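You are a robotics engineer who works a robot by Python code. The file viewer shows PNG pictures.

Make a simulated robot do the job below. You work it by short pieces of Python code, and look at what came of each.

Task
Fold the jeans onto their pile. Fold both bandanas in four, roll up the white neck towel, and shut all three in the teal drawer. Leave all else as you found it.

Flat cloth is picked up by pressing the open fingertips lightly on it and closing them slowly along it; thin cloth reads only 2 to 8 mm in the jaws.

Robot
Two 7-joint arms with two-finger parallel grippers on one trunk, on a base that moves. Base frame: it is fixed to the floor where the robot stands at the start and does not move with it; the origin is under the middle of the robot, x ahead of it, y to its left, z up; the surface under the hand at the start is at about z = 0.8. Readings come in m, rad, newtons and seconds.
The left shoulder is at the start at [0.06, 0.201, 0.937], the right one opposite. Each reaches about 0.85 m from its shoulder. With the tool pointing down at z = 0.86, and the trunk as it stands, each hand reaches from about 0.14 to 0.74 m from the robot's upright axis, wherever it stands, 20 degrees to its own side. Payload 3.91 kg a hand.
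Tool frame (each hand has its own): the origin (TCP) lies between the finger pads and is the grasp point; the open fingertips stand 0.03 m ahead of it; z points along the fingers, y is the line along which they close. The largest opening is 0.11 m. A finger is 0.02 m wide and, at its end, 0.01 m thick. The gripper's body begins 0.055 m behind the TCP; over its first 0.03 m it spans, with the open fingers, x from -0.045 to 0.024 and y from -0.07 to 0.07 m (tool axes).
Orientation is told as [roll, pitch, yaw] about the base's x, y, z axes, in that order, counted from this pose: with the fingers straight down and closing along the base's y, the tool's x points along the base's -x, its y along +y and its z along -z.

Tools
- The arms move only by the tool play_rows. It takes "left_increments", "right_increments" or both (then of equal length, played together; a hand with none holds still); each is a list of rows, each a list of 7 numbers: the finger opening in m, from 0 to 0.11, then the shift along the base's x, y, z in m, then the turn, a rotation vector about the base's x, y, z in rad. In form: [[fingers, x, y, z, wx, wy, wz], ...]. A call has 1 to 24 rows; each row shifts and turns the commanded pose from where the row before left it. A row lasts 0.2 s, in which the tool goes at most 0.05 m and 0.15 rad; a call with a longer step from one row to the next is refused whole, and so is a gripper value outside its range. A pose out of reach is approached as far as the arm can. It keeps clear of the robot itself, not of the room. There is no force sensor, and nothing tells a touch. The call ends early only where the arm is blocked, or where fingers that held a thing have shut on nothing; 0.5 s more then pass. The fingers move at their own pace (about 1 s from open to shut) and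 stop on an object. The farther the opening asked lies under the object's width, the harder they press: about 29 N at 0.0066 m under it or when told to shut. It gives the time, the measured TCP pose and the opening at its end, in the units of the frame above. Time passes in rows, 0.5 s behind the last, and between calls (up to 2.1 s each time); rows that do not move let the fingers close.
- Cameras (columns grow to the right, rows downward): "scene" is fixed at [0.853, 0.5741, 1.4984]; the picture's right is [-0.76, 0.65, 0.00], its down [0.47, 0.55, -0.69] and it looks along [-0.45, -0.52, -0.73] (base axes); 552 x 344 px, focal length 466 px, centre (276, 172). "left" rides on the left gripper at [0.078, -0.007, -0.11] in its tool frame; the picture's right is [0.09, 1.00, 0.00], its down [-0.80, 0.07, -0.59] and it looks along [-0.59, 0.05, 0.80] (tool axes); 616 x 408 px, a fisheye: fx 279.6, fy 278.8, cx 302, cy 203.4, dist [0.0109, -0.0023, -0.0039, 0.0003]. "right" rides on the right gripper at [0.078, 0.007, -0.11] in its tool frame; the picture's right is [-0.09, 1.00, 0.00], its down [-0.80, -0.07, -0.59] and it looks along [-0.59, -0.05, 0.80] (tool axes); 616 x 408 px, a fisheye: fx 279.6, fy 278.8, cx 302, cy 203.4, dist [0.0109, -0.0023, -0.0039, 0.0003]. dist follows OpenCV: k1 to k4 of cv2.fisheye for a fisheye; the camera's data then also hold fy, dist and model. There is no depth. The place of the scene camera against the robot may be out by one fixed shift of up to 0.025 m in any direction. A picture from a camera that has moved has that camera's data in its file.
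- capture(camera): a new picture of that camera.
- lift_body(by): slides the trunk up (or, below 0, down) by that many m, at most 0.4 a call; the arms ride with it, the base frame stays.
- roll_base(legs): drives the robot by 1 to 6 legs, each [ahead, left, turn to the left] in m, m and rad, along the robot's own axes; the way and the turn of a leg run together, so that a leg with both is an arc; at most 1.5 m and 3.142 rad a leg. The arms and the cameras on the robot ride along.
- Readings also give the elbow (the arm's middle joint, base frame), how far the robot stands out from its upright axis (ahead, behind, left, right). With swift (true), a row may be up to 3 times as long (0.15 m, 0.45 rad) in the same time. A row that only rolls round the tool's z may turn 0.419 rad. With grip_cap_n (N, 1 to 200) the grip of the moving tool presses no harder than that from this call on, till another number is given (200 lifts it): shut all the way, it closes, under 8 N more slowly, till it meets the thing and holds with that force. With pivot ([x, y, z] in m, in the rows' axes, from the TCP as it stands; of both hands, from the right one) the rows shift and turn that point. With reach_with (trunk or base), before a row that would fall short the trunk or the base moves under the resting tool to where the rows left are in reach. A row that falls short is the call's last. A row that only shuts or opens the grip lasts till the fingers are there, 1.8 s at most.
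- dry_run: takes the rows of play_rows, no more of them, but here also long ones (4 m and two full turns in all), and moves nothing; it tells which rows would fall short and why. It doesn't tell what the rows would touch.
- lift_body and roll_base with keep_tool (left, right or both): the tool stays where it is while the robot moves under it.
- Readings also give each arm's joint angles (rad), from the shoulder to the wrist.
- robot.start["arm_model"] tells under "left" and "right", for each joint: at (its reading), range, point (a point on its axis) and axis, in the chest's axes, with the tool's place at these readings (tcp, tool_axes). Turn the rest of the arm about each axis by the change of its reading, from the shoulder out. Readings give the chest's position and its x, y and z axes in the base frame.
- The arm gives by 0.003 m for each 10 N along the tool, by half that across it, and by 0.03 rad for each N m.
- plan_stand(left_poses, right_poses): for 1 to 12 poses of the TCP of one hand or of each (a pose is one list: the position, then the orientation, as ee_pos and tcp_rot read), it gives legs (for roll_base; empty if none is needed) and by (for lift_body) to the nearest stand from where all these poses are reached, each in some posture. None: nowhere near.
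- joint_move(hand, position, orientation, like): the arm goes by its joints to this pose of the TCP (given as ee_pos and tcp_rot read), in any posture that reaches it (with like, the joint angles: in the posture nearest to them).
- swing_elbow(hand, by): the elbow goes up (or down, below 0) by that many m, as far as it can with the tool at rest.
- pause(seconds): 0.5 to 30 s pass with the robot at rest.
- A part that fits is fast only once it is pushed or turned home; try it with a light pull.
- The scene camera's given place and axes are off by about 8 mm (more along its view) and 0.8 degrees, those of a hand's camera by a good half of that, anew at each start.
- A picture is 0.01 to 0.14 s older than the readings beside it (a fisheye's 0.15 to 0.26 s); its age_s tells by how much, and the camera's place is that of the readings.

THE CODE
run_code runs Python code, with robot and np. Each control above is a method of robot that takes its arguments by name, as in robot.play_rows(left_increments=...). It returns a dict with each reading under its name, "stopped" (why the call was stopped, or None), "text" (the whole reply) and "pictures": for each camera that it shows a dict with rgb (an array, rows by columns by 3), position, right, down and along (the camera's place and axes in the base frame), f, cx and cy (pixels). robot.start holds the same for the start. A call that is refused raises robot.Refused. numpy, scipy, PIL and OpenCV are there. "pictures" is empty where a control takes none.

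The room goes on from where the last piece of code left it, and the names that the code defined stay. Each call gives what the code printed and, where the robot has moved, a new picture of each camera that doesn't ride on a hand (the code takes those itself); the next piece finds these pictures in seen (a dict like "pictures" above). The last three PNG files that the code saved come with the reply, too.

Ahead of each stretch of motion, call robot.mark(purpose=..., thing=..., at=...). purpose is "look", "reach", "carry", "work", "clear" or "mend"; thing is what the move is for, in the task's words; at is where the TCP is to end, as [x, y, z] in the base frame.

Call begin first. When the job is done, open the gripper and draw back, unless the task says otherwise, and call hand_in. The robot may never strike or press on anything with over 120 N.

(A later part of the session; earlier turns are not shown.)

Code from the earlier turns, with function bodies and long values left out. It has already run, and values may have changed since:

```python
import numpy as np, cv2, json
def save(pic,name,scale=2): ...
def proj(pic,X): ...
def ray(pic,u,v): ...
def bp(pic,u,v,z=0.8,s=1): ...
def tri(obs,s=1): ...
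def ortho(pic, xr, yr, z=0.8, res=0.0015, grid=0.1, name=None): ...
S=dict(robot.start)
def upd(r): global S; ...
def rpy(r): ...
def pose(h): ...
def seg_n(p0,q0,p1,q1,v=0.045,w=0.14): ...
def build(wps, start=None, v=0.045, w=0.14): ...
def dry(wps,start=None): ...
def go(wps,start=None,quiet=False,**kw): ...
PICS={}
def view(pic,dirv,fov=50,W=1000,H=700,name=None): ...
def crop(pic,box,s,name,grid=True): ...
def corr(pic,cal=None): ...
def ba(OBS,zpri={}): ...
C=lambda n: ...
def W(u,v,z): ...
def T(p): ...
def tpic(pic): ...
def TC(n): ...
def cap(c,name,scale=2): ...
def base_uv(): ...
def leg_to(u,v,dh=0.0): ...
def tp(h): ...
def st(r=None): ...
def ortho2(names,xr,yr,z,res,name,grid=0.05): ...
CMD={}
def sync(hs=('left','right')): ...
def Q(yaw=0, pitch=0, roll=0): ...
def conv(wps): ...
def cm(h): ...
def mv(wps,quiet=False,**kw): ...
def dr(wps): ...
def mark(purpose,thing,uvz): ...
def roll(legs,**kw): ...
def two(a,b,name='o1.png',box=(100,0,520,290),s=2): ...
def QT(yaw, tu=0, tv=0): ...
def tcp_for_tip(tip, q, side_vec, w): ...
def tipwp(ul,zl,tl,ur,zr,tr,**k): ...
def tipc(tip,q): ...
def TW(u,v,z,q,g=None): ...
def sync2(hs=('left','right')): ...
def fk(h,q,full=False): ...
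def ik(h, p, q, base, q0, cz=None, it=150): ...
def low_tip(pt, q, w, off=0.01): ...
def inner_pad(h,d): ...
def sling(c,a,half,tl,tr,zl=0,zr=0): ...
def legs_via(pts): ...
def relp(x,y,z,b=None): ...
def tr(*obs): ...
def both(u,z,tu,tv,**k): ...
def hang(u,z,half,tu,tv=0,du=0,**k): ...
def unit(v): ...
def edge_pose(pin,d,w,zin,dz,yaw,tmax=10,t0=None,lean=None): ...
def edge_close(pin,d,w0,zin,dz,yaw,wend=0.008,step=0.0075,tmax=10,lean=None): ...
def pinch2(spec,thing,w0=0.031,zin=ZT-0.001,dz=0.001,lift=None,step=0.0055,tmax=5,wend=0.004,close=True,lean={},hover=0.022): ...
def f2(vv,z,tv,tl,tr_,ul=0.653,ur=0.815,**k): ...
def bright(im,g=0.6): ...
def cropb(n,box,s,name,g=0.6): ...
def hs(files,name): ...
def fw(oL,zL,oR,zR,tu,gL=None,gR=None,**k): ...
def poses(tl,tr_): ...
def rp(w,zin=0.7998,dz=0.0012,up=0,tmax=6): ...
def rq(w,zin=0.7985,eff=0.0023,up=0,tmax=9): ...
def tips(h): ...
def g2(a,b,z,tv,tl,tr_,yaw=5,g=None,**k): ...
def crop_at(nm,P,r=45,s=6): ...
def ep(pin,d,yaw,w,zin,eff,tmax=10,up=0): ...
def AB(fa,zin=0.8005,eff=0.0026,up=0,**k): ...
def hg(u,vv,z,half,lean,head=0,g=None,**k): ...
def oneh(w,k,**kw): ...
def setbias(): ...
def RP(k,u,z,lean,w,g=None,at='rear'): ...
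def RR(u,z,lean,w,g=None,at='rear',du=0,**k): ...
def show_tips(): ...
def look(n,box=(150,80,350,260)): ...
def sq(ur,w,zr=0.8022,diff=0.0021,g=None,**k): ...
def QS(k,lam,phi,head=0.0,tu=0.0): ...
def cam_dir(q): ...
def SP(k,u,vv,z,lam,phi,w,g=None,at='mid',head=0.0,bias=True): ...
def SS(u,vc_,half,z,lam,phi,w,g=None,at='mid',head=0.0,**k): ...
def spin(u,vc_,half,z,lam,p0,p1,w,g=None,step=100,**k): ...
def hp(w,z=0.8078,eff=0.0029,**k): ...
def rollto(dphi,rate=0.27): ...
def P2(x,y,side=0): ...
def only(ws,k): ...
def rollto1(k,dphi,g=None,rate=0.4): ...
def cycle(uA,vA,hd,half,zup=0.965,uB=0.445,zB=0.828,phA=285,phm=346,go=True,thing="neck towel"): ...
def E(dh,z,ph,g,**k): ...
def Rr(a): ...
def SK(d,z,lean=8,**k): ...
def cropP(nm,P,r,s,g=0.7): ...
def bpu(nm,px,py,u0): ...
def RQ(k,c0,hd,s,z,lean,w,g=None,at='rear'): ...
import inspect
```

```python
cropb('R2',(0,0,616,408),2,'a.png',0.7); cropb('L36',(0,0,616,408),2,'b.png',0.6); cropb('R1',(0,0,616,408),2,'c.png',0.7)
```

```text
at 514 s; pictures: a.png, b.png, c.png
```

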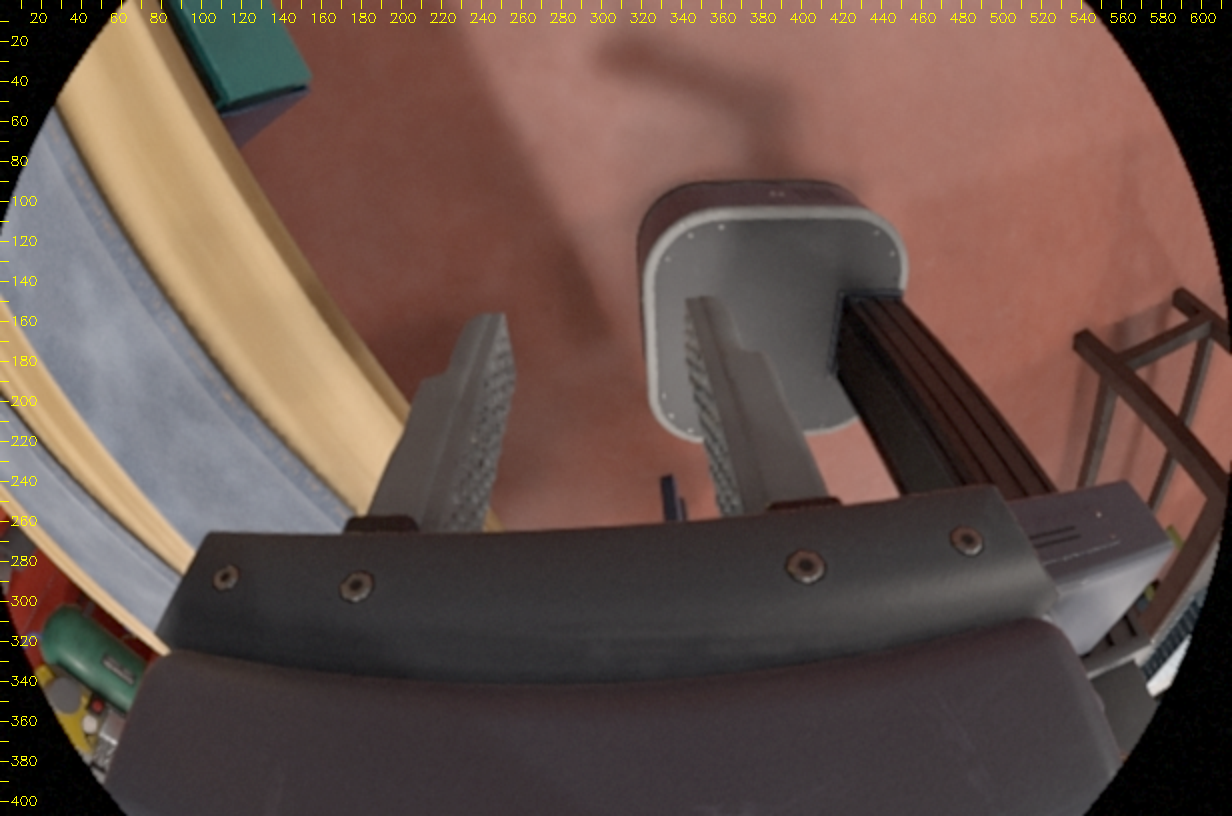

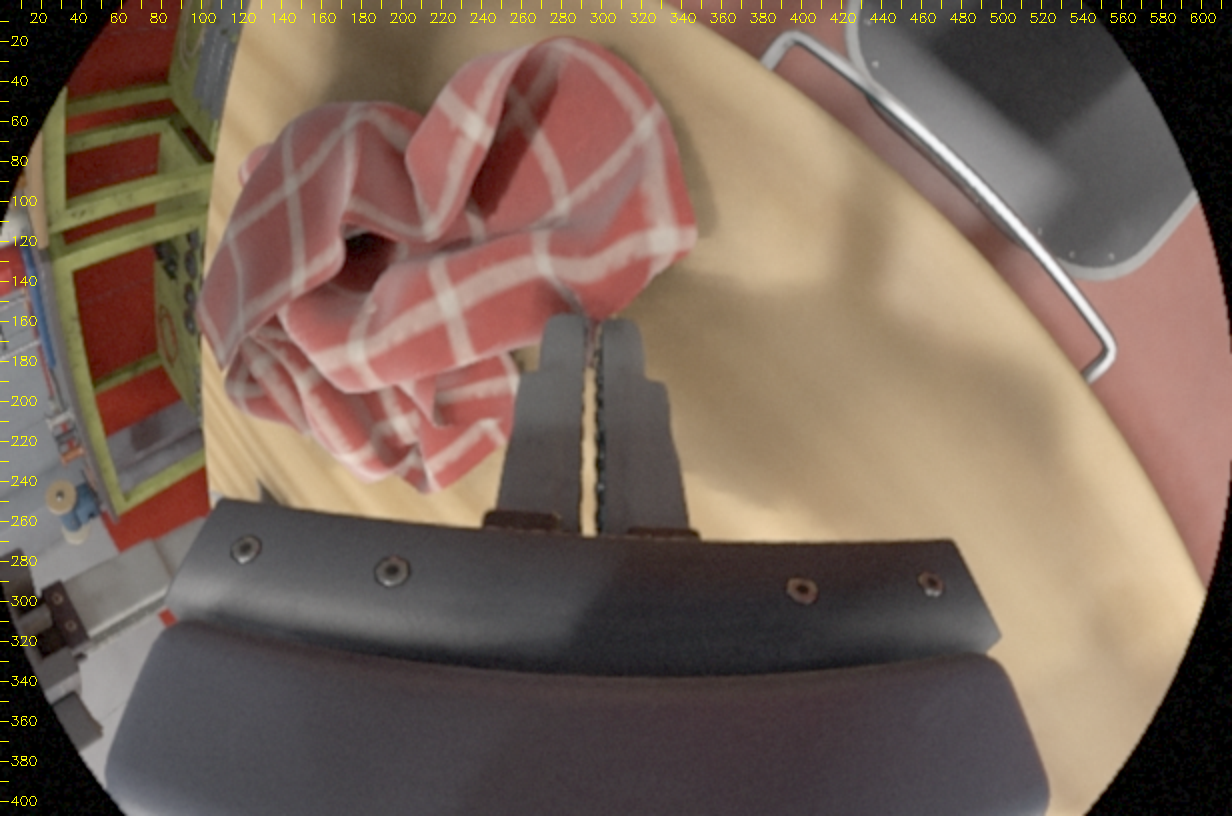

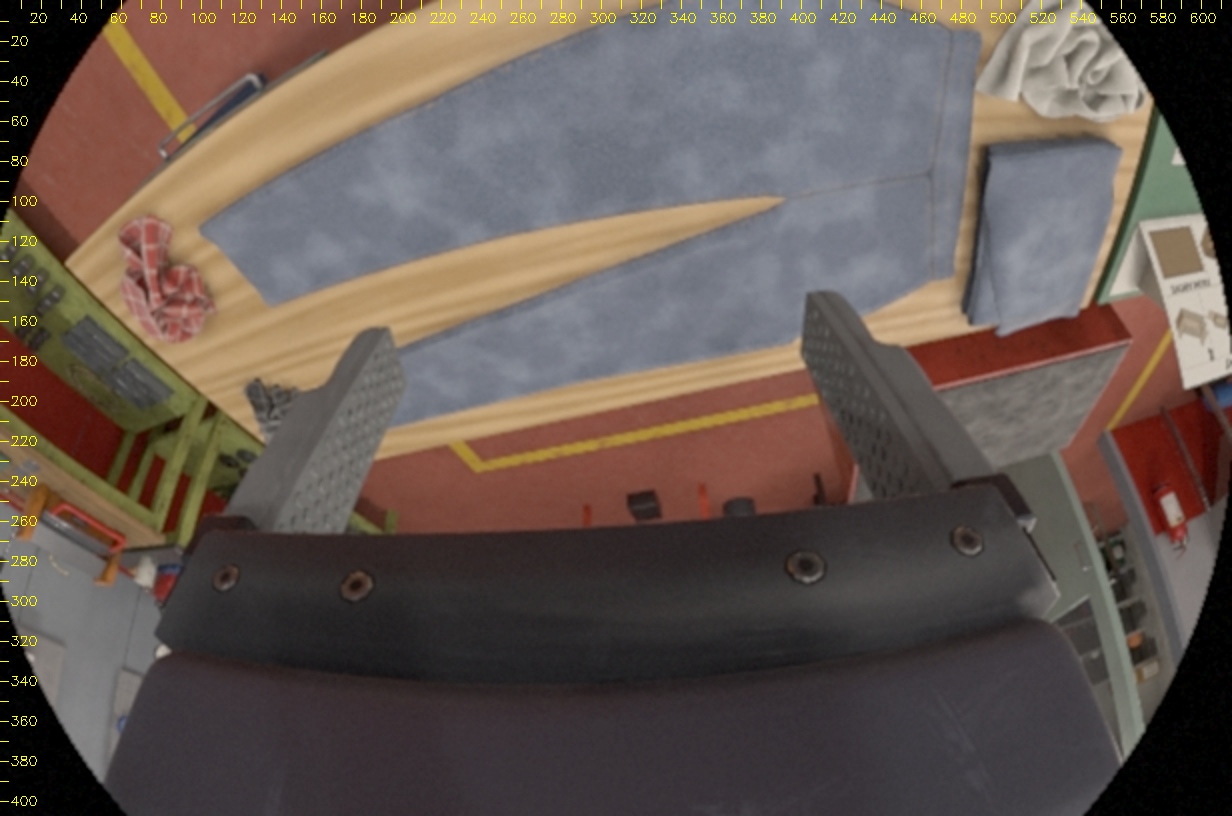

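```python
def drb(wps,base,show=True):
    b=base_uv(); off=np.array([b[0]-base[0],b[1]-base[1],0])
    w2=[]
    for w in wps:
        w=dict(w)
        for k in 'LR':
            if k in w and w[k] is not None and w[k][0] is not None: w[k]=(np.array(w[k][0])+off,)+tuple(w[k][1:])
        w2.append(w)
    return dr(w2)
x,e,pts=ik('right',*cm('right'),base_uv(),S['right_joint angles']); print(pts.round(3))
def HB(ub,lean,g=None,v=-0.883,z=0.649,beyond=0.014,back=0):
    q=QT(90,lean,0); a=np.radians(lean); d=np.array([np.sin(a),0,-np.cos(a)])
    return TW(*(np.array([ub,v,z])+(beyond-back)*d),q,g)
for base in [(-0.40,-0.80),(-0.36,-0.76)]:
    print(base)
    drb([dict(R=HB(0.295,48,back=0.12))]+[dict(R=HB(u,48)) for u in (0.295,0.2,0.1,0.05,0.0,-0.03,-0.06,-0.1)],base)
```

```text
[[ 0.155 -0.287  0.967]
 [ 0.155 -0.343  1.118]
 [ 0.169 -0.383  1.21 ]
 [ 0.202 -0.479  1.424]
 [ 0.258 -0.467  1.342]
 [ 0.376 -0.442  1.168]
 [ 0.4   -0.442  1.102]]
(-0.4, -0.8)
right hand would fall short: row 9 (row 9: the arm would meet the robot's body; short by 0.026 m and 0.0 rad; the last pose is in reach with the trunk moved by -0.4 m; with reach_with the robot looks for a place from which the rows are in reach)
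(-0.36, -0.76)
right hand would fall short: row 8, 9 (row 8: the arm would meet the robot's body; short by 0.029 m and 0.0 rad; another posture of the arm reaches the last pose; with reach_with the robot looks for a place from which the rows are in reach)
at 514 s; pictures: scene
```

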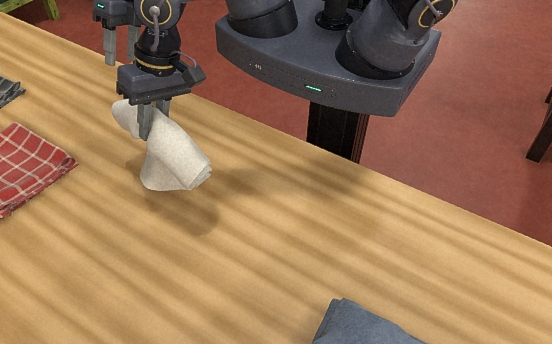

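```python
mark("carry","white neck towel",(0.12,-0.886,0.983))
roll([leg_to(-0.38,-0.80,0)])
cap('left','L140',0); cap('right','R140',0)
cropb('R140',(0,0,616,408),2,'a.png',0.7); cropb('L140',(0,0,616,408),2,'b.png',0.7)
```

```text
t 518.8 stopped None base uv [-0.3762 -0.7934  0.0047] chest z 1.1184
  left [ 0.1204 -0.8743  0.9823] [ 0.26    0.002  -1.8423] w 0.0189 q [-0.599, 0.927, 0.033, 1.506, -0.6, 0.75, -0.824] el [-0.1  -0.66  1.36]
  right [-0.0249 -1.0923  0.9727] [-0.346  -0.002   1.5867] w 0.0504 q [0.44, 0.159, 0.11, 2.37, -0.909, 0.264, -1.134] el [-0.27 -1.13  1.42]
at 519 s; pictures: scene, a.png, b.png
```

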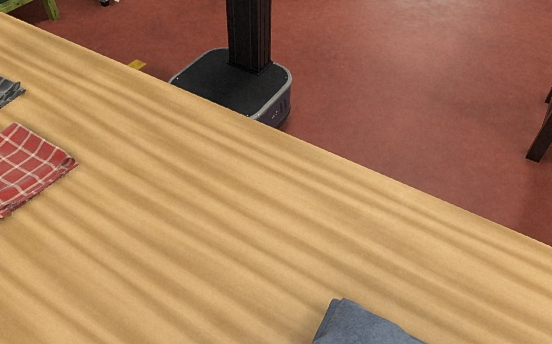

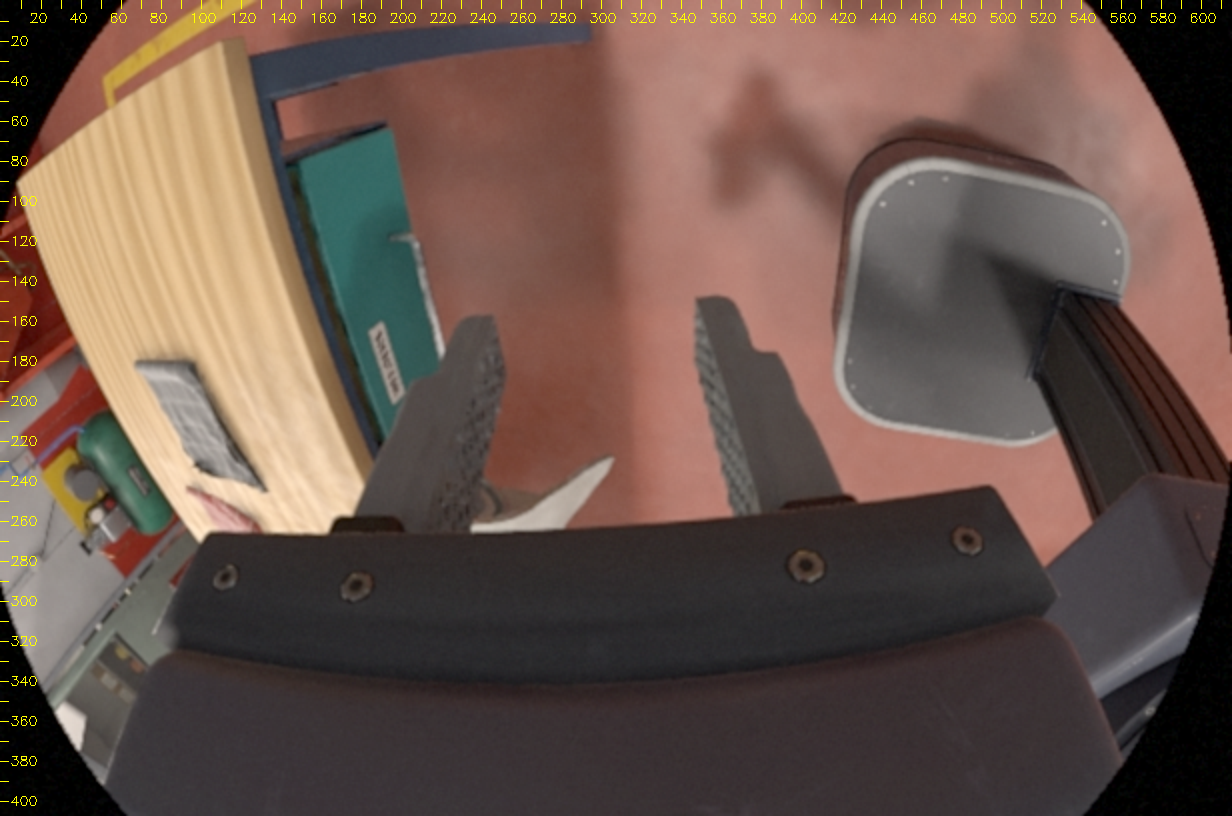

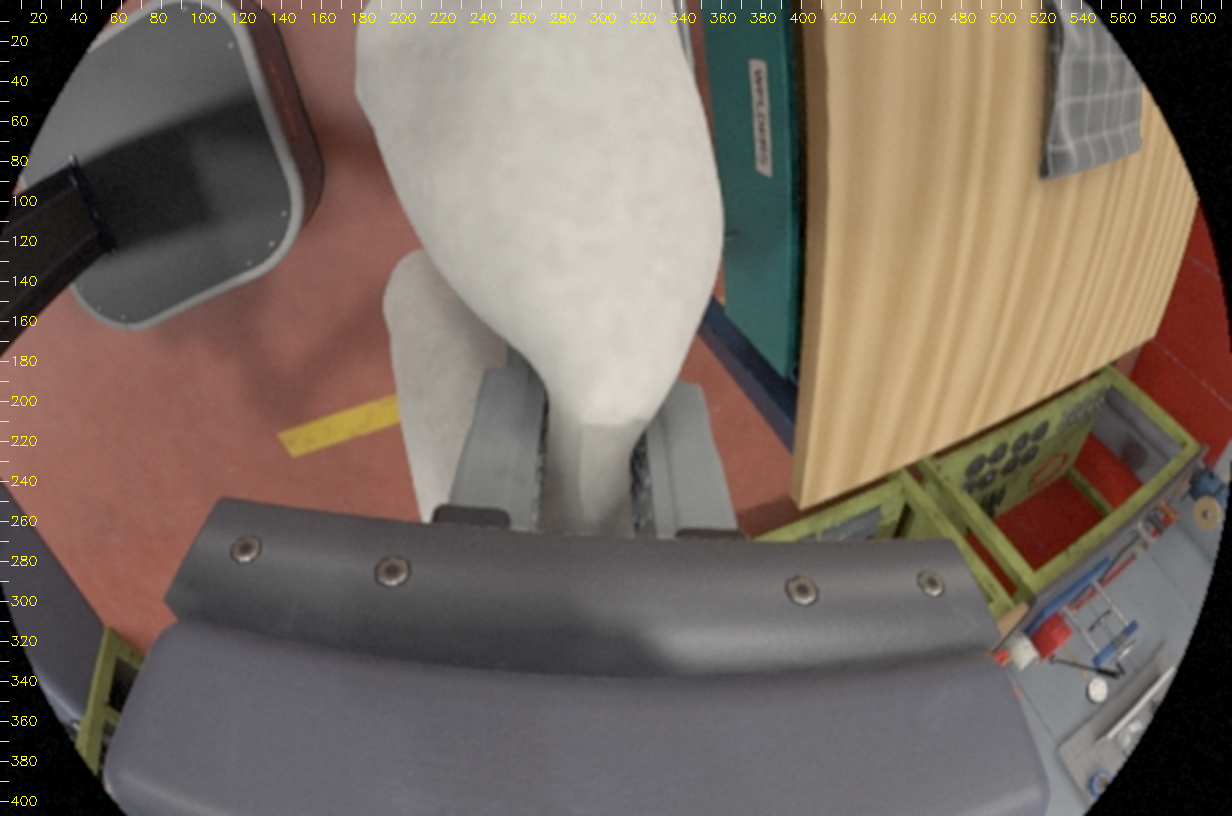

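```python
def pj(n,P):
    u,v,ok=proj(TC(n),np.array(P,float)); return np.c_[u,v].round(1)
print(pj('R140',[(0.295,-1.002,0.649),(0.335,-1.002,0.649),(0.295,-0.883,0.649),(0.335,-1.105,0.60),(0.335,-1.105,0.74),(0.32,-1.228,0.80)]))
print(pj('L140',[(0.295,-0.765,0.649),(0.335,-1.002,0.649),(0.335,-1.105,0.60),(0.335,-1.105,0.74),(0.32,-1.228,0.80)]))
cropb('R140',(100,10,260,230),5,'a.png',0.7); cropb('L140',(320,0,440,260),4,'b.png',0.6)
```

```text
[[207.2 120.7]
 [192.4 120.9]
 [219.6 171.5]
 [197.   67.5]
 [147.7  87.1]
 [109.   23.7]]
[[338.6 -15.2]
 [373.9 114.1]
 [364.8 149.5]
 [398.5 184.4]
 [402.8 253.2]]
at 519 s; pictures: a.png, b.png
```

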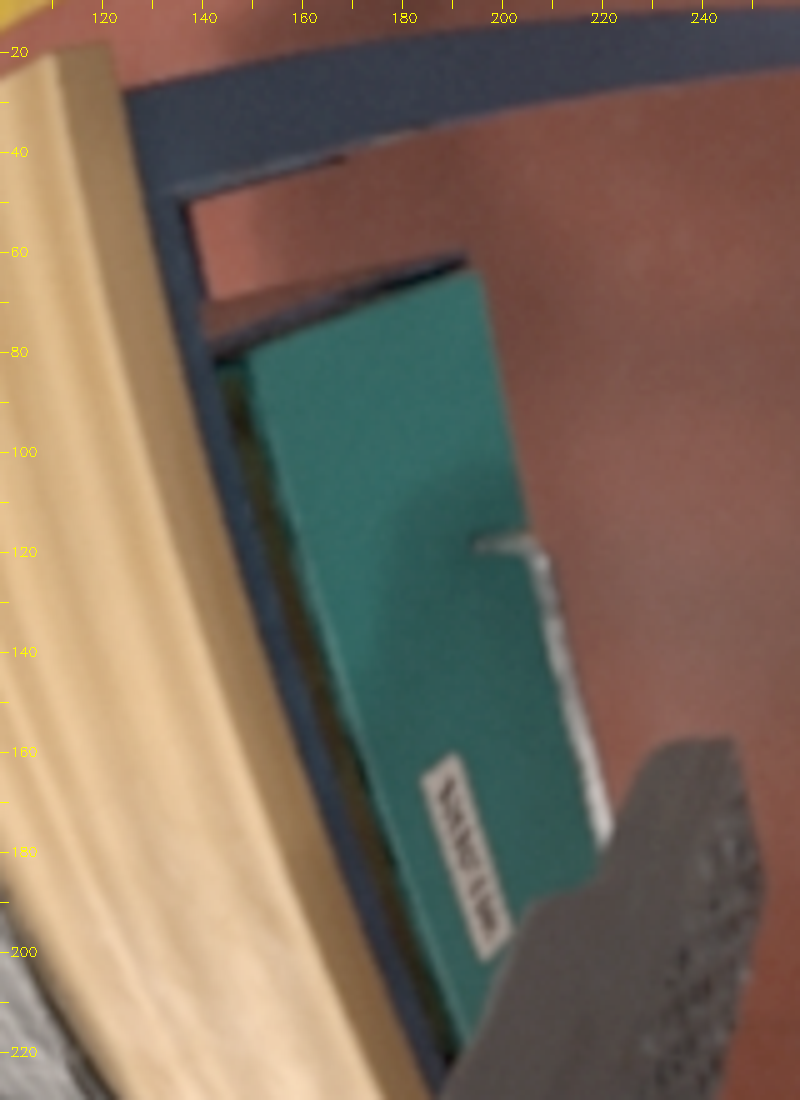

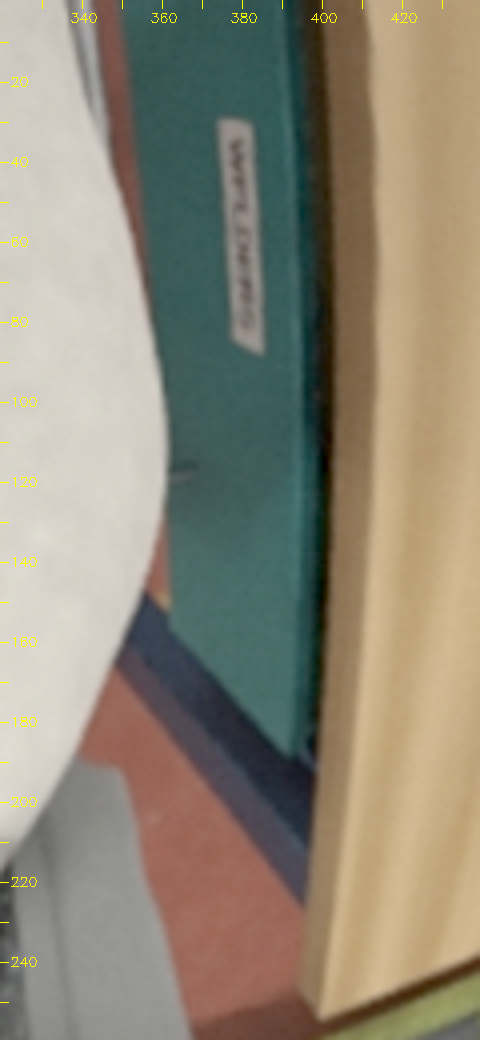

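```python
print('top corner',tr(('R140',149.5,80.5),('L140',391.5,189)))
print('bottom corner',tr(('R140',195.5,63.5),('L140',361,156)))
print('post',tr(('R140',194,118.7),('L140',369,116.5)))
print('label',tr(('R140',183.5,164),('L140',385,88)),tr(('R140',196,202),('L140',382,29.5)))
print('table corner',tr(('R140',110,20.5),('L140',399.5,254.5)), 'under',tr(('R140',121.5,18),('L140',394.5,247)))
pL,qL=cm('left')
w=[dict(L=(np.array([0.09,-0.60,0.985]),qL),R=(np.array([0.04,-1.05,0.90]),QT(90,32,0))),
   dict(L=(np.array([0.08,-0.56,0.985]),qL),R=HB(0.295,48,0.04,back=0.11))]
if dr(w):
    mark("reach","teal drawer",HB(0.295,48,0.04,back=0.11)[0]); mv(w)
cap('right','R141',0); cropb('R141',(0,0,616,408),2,'a.png',0.7)
```

```text
top corner (array([ 0.3246, -1.1151,  0.7377]), array([0.0027, 0.0027]))
bottom corner (array([ 0.3237, -1.1143,  0.6104]), array([0.0035, 0.0035]))
post (array([ 0.327 , -1.0062,  0.6483]), array([0.0021, 0.0021]))
label (array([ 0.3284, -0.9332,  0.7098]), array([0.0028, 0.0028])) (array([ 0.3277, -0.8395,  0.712 ]), array([0.0021, 0.0021]))
table corner (array([ 0.3147, -1.2315,  0.7992]), array([0.0015, 0.0015])) under (array([ 0.3148, -1.2316,  0.7774]), array([0.0011, 0.0011]))
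every row is in reach
t 525.4 stopped None base uv [-0.3762 -0.7934  0.0047] chest z 1.1184
  left [ 0.0781 -0.5613  0.9843] [ 0.262   0.     -1.8423] w 0.0189 q [0.094, 0.421, 0.054, 1.997, -0.579, 0.524, -1.468] el [-0.18 -0.47  1.4 ]
  right [ 0.1998 -0.8835  0.7305] [-0.836   0.005   1.5767] w 0.0403 q [0.288, 1.522, 0.393, 1.597, -2.806, 0.939, 0.616] el [ 0.01 -1.09  1.1 ]
  err right [-1.5684 -0.5014 -2.8105] mm 0.008
  err left [-1.9449 -1.3122 -0.7   ] mm 0.003
at 526 s; pictures: scene, a.png
```

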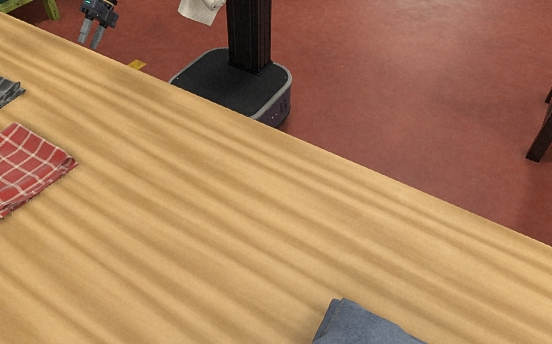

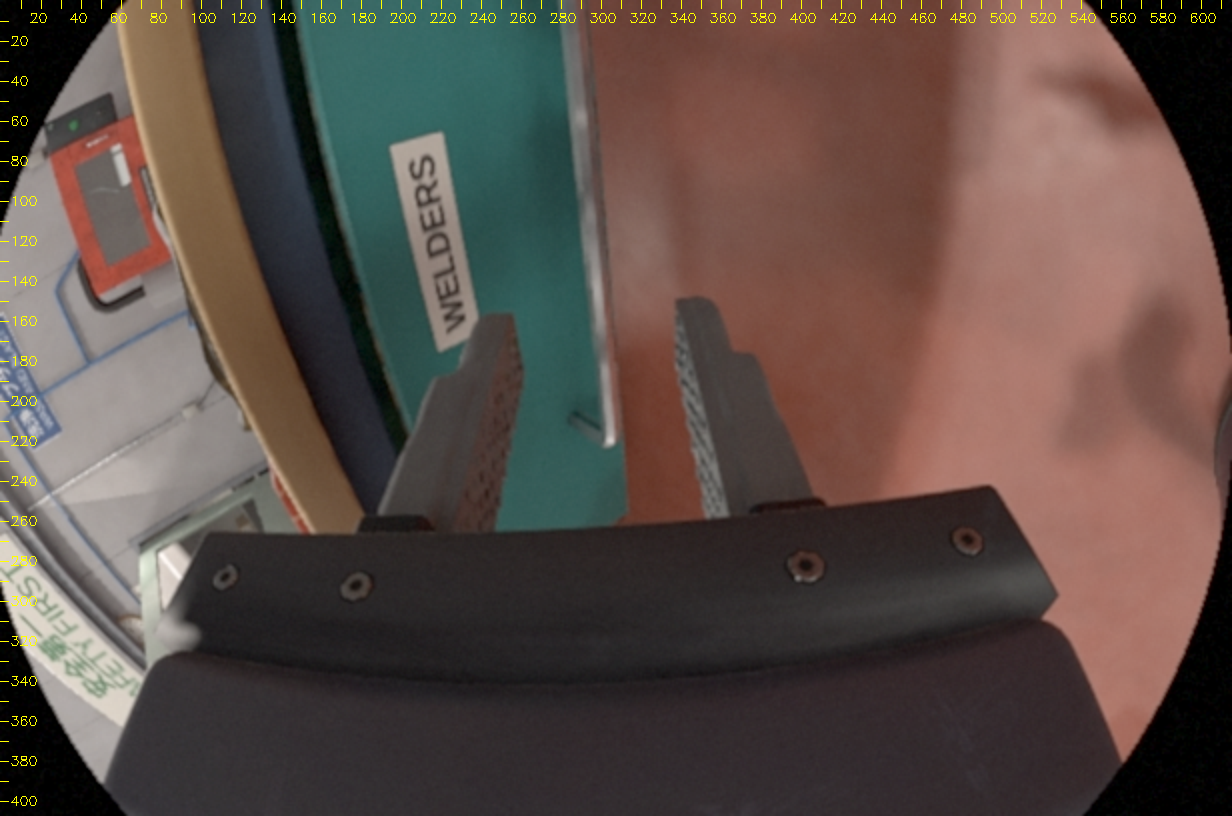

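```python
print('label',tr(('R140',183.5,164),('R141',194,72)),tr(('R140',196,202),('R141',218,175.5)),tr(('R140',190.5,160.3),('R141',220,65)))
# bar line: fit (u,z) of a line along v
def rays(n,pts):
    c=TC(n); return [(np.array(c['position']),ray(c,*p)) for p in pts]
obs=rays('R141',[(285,10),(290.5,70),(296,130),(301,190)])+rays('R140',[(209.3,130),(214.3,152),(220,174)])
A=[];b=[]
for o,d in obs:
    nrm=unit(np.array([d[2],-d[0]])); A.append(nrm); b.append(nrm@o[[0,2]])
s=np.linalg.lstsq(np.array(A),np.array(b),rcond=None)[0]; print('bar',s,(np.array(A)@s-b).round(4))
print(bpu('R141',303,220,s[0]),bpu('R141',285,208.5,0.328),bpu('R140',207,118.5,s[0]),bpu('R141',312.5,256,0.328))
print(bpu('R141',285,208.5,0.325),bpu('R141',285,208.5,0.332))
```

```text
label (array([ 0.3285, -0.9345,  0.7144]), array([0.0015, 0.0015])) (array([ 0.3246, -0.8437,  0.7173]), array([0.0004, 0.0004])) (array([ 0.3253, -0.9337,  0.6944]), array([0., 0.]))
bar [0.294  0.6509] [-0.0006 -0.0003  0.      0.0008 -0.0004  0.0003  0.0001]
[ 0.294 -0.771  0.653] [ 0.328 -0.767  0.65 ] [ 0.294 -1.007  0.649] [ 0.328 -0.66   0.615]
[ 0.325 -0.769  0.652] [ 0.332 -0.763  0.647]
at 526 s; pictures: none, as the robot has not moved
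```

```python
def HB(ub,lean,g=None,v=-0.885,z=0.6535,beyond=0.013,back=0):
    q=QT(90,lean,0); a=np.radians(lean); d=np.array([np.sin(a),0,-np.cos(a)])
    return TW(*(np.array([ub+0.001,v,z])+(beyond-back)*d),q,g)
w=[dict(R=HB(0.294,50,0.028,back=0.025)),dict(R=HB(0.294,50,0.028),n=2),dict(R=HB(0.294,50,0.0))]
if dr(w):
    mark("reach","teal drawer",HB(0.294,50)[0]); mv(w)
    cap('right','R142',0)
    if 0.005<S['right_width']<0.016:
        mark("work","teal drawer",HB(0.26,50)[0]); mv([dict(R=HB(0.26,50,0.0),n=5)])
cap('right','R143',0); two('R142','R143',box=(100,0,520,290))
```

```text
every row is in reach
t 528.2 stopped None base uv [-0.3762 -0.7934  0.0047] chest z 1.1184
  left [ 0.0784 -0.5615  0.9843] [ 0.262   0.     -1.8423] w 0.0189 q [0.094, 0.421, 0.054, 1.995, -0.579, 0.524, -1.466] el [-0.18 -0.47  1.4 ]
  right [ 0.2799 -0.8852  0.6611] [-0.866   0.002   1.5747] w 0.0099 q [0.248, 1.747, 0.358, 1.091, -2.834, 0.675, 0.581] el [ 0.01 -1.05  1.03]
  err right [-2.1235 -0.1844 -3.3274] mm 0.008
t 529.6 stopped None base uv [-0.3761 -0.7934  0.0047] chest z 1.1177
  left [ 0.0787 -0.5612  0.984 ] [ 0.26    0.     -1.8423] w 0.0189 q [0.094, 0.414, 0.054, 2.0, -0.579, 0.524, -1.466] el [-0.19 -0.47  1.4 ]
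  right [ 0.2544 -0.8851  0.661 ] [-0.878  -0.002   1.5747] w 0.0099 q [0.161, 1.695, 0.187, 1.215, -2.866, 0.738, 0.831] el [ 0.01 -1.03  1.06]
  err right [ 6.4197 -0.1493 -3.4274] mm 0.007
at 530 s; pictures: scene, o1.png
```

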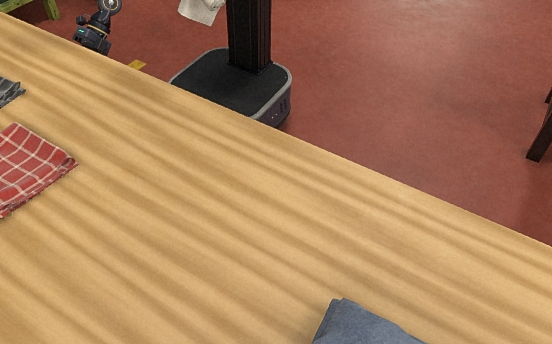

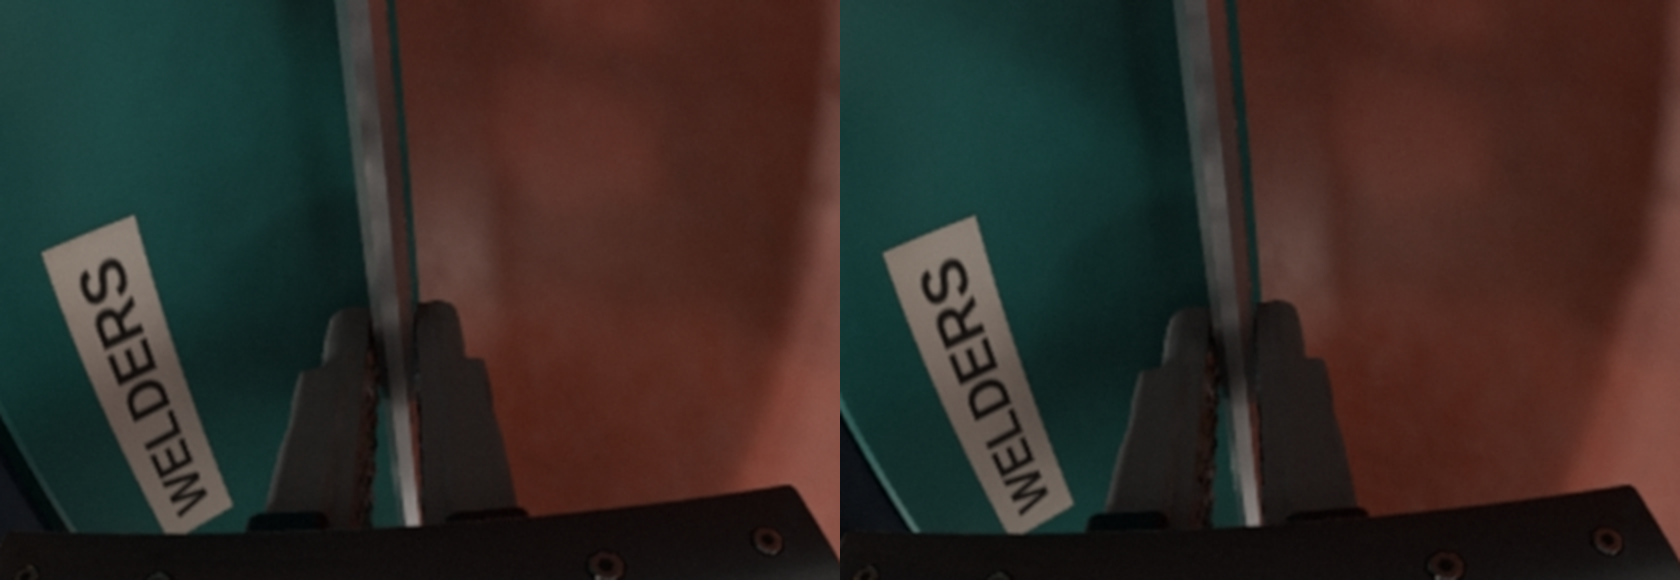

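```python
w=[dict(R=HB(0.06,50,0.0),v=0.02)]
if dr(w):
    mark("work","teal drawer",HB(0.06,50)[0]); mv(w)
cap('right','R144',0); cap('left','L144',0); cropb('R144',(0,0,616,408),2,'a.png',0.7); cropb('L144',(0,0,616,408),2,'b.png',0.7)
```

```text
every row is in reach
t 532.8 stopped None base uv [-0.3761 -0.7934  0.0047] chest z 1.1181
  left [ 0.0787 -0.5611  0.9841] [ 0.26    0.     -1.8423] w 0.0189 q [0.094, 0.417, 0.054, 1.998, -0.579, 0.524, -1.466] el [-0.18 -0.47  1.4 ]
  right [ 0.0567 -0.8846  0.6611] [-0.883  -0.002   1.5747] w 0.0099 q [-0.152, 1.749, -0.143, 1.801, -2.862, 1.272, 1.442] el [ 0.01 -0.92  1.08]
  err right [ 8.6812  0.4348 -3.3274] mm 0.011
at 533 s; pictures: scene, a.png, b.png
```

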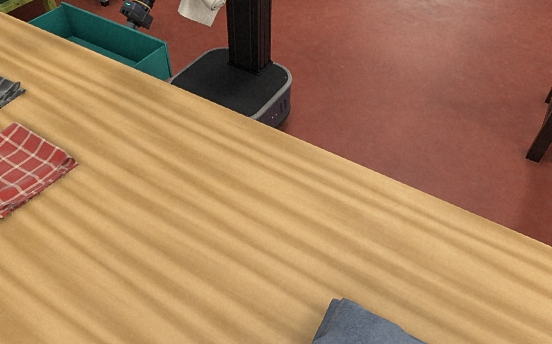

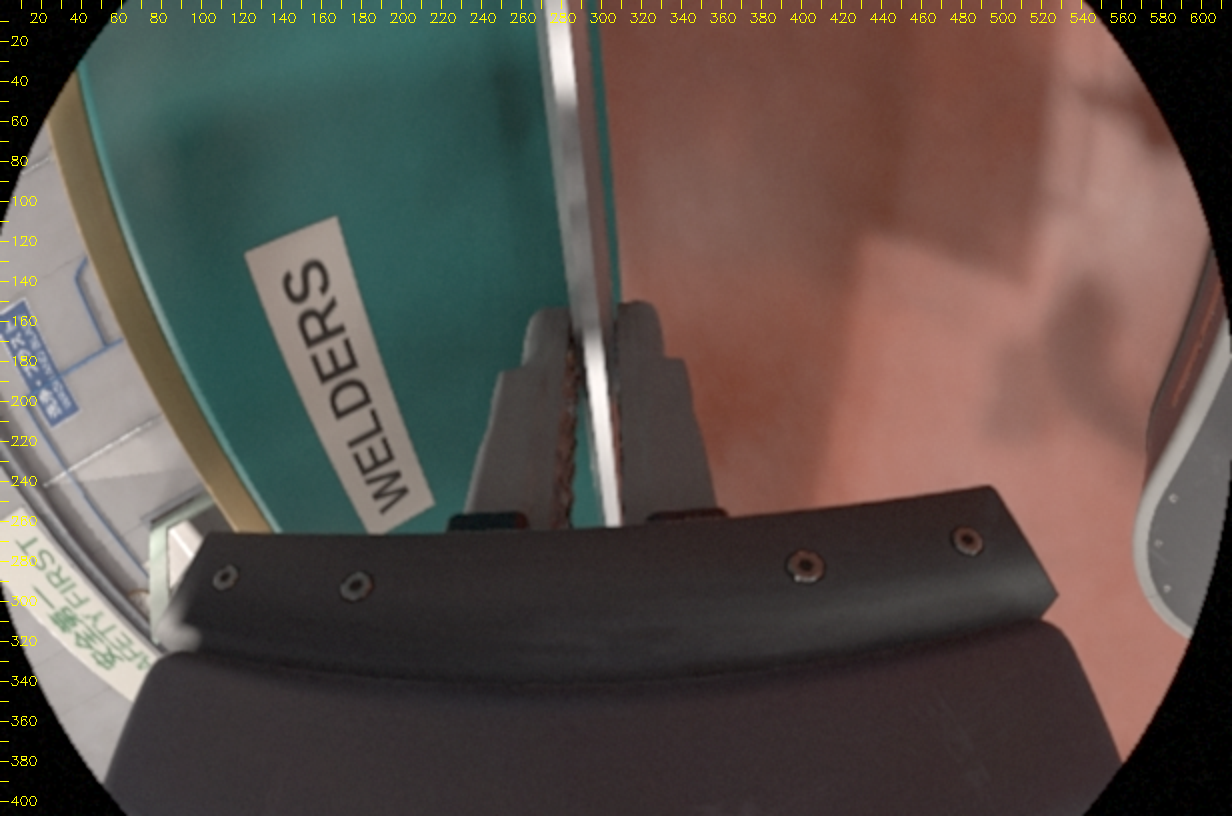

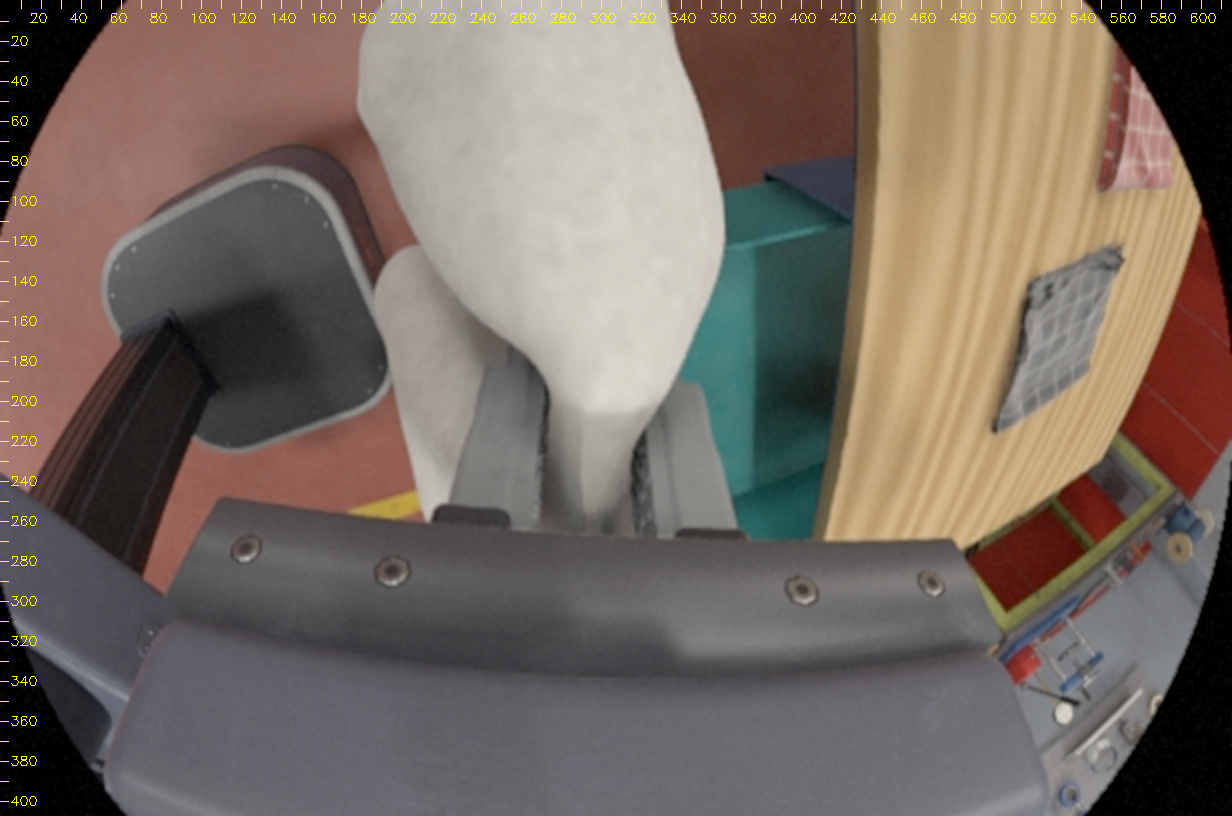

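```python
mark("work","teal drawer",HB(-0.06,50)[0])
for ub in (0.03,0.0,-0.03,-0.06):
    w=[dict(R=HB(ub,50,0.0),v=0.015)]
    if not dr(w): break
    mv(w,quiet=True); e=(tp('right')[0]-cm('right')[0])*1000; print(ub,e,S['right_width'],S['right_joint angles'])
    if e[0]>13 or S['right_width']<0.008 or S['stopped']: break
st()
cap('right','R145',0); cap('left','L145',0); cap('scene','S145',0); cropb('L145',(0,0,616,408),2,'b.png',0.7); two('R144','R145',box=(100,0,520,290))
```

```text
every row is in reach
0.03 [ 8.7974  0.5036 -3.3274] 0.0099 [-0.157, 1.789, -0.131, 1.859, -2.855, 1.368, 1.461]
every row is in reach
0.0 [ 8.0918  0.6418 -3.3274] 0.0099 [-0.161, 1.838, -0.119, 1.909, -2.845, 1.466, 1.482]
every row is in reach
-0.03 [ 8.3349  0.7728 -3.3274] 0.0099 [-0.234, 1.902, -0.133, 1.95, -2.791, 1.536, 1.571]
right hand would fall short: row 1, 2 (row 1: the arm would meet the robot's body; short by 0.007 m and 0.0 rad; the last pose is in reach with the trunk moved by -0.25 m; with reach_with the robot looks for a place from which the rows are in reach)
t 535.6 stopped None base uv [-0.3761 -0.7934  0.0047] chest z 1.1184
  left [ 0.0785 -0.5612  0.9841] [ 0.262   0.     -1.8423] w 0.0189 q [0.094, 0.417, 0.054, 1.998, -0.579, 0.524, -1.466] el [-0.18 -0.47  1.4 ]
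  right [-0.0337 -0.8842  0.6611] [-0.885  -0.002   1.5747] w 0.0099 q [-0.234, 1.902, -0.133, 1.95, -2.791, 1.536, 1.571] el [-0.01 -0.89  1.04]
at 536 s; pictures: scene, b.png, o1.png
```

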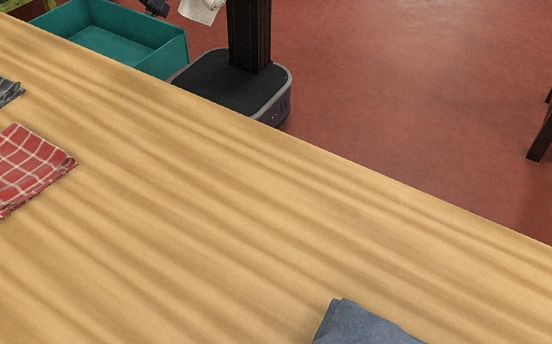

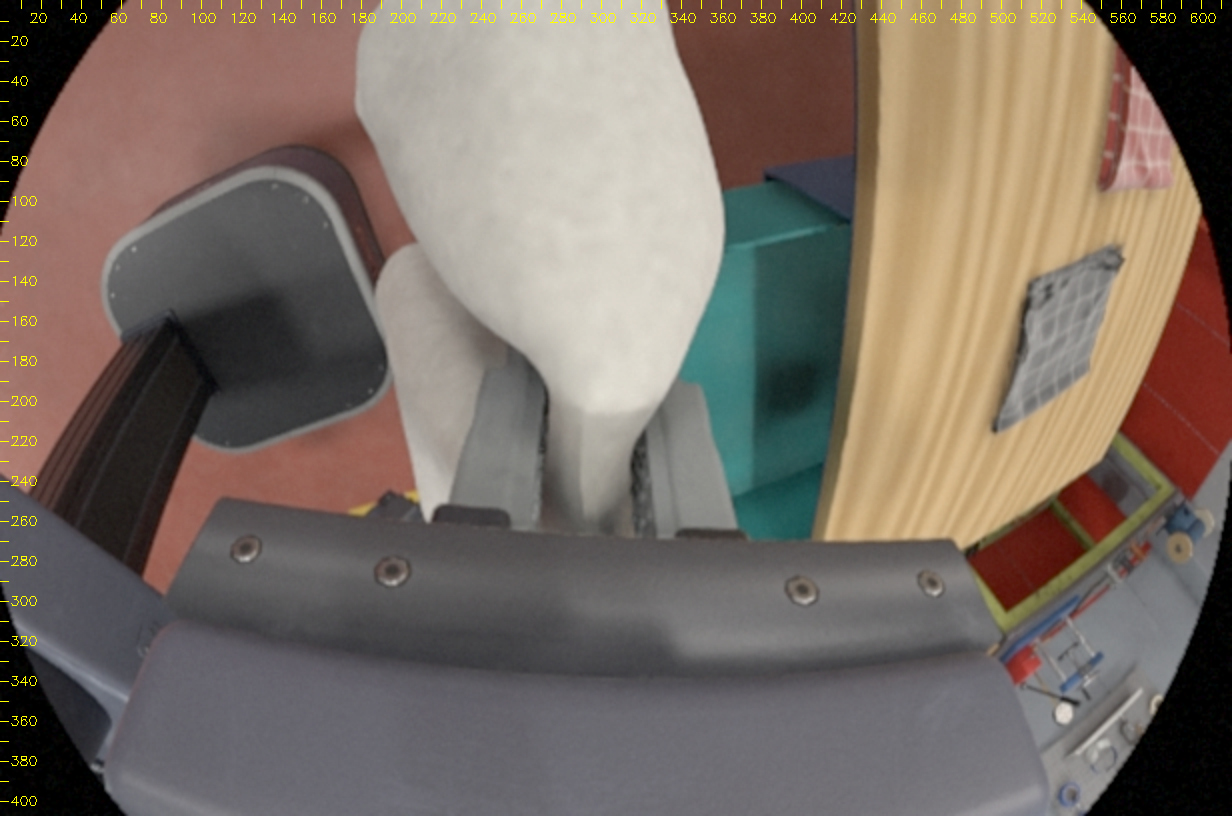

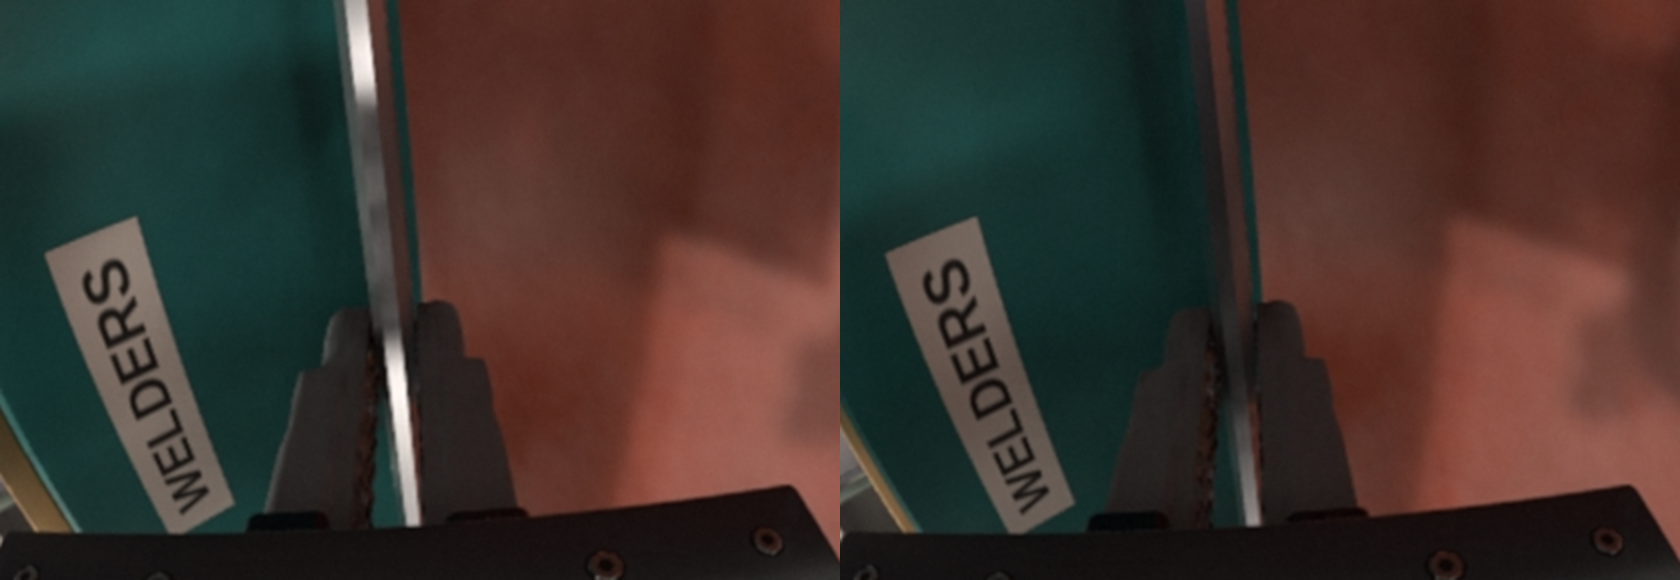

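```python
for ws in ([(-0.05,42),(-0.07,35),(-0.085,33),(-0.10,33)],[(-0.04,44),(-0.06,38),(-0.08,36),(-0.10,36)]):
    dr([dict(R=HB(u,l,0.0)) for u,l in ws])
cropb('S145',(0,0,240,130),5,'a.png',0.8)
print(T(bp(C('L145'),395,243,0.615)),T(bp(C('L145'),410,232,0.615)))
```

```text
right hand would fall short: row 1, 2, 3, 4 (row 1: the arm would meet the robot's body; short by 0.012 m and 0.105 rad; the last pose is in reach with the trunk moved by -0.35 m; with reach_with the robot looks for a place from which the rows are in reach)
right hand would fall short: row 2, 3, 4 (row 2: the arm would meet the robot's body; short by 0.019 m and 0.105 rad; the last pose is in reach with the trunk moved by -0.4 m; with reach_with the robot looks for a place from which the rows are in reach)
[ 0.383  -1.1374  0.615 ] [ 0.4342 -1.1127  0.615 ]
at 536 s; pictures: scene, a.png
```

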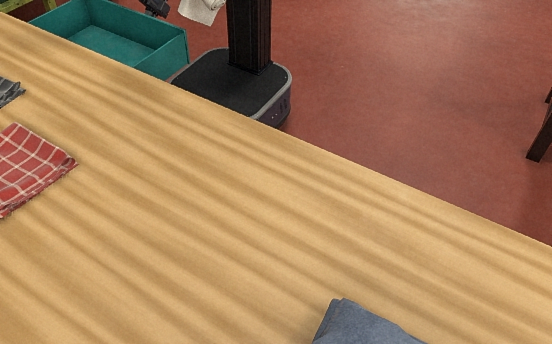

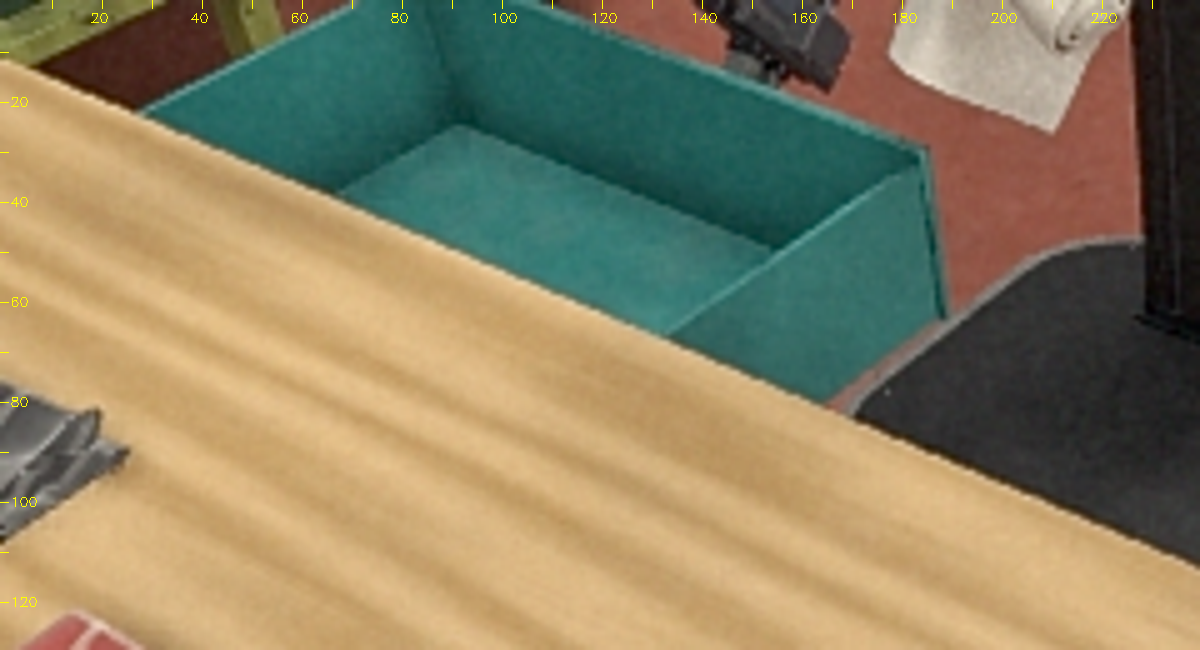

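```python
mark("work","teal drawer",HB(-0.03,50)[0])
cR=list(CMD['right'])
roll([leg_to(-0.48,-0.83,0)],keep_tool='right')
print((tp('right')[0]-T(cR[0]))*1000, (tp('right')[0]-cm('right')[0])*1000)
cap('right','R146',0); two('R145','R146',box=(100,0,520,290))
```

```text
t 539.0 stopped None base uv [-0.4788 -0.8312 -0.0023] chest z 1.1183
  left [-0.024  -0.5998  0.9839] [ 0.26    0.     -1.8493] w 0.0189 q [0.094, 0.417, 0.054, 1.998, -0.579, 0.524, -1.466] el [-0.29 -0.51  1.4 ]
  right [-0.0344 -0.8842  0.6613] [-0.881   0.002   1.5717] w 0.0099 q [-0.258, 1.763, -0.106, 1.724, -2.747, 1.197, 1.415] el [-0.1  -0.93  1.09]
[ 7.6079  0.81   -3.1274] [ 8.3372  0.7478 -3.3274]
at 539 s; pictures: scene, o1.png
```

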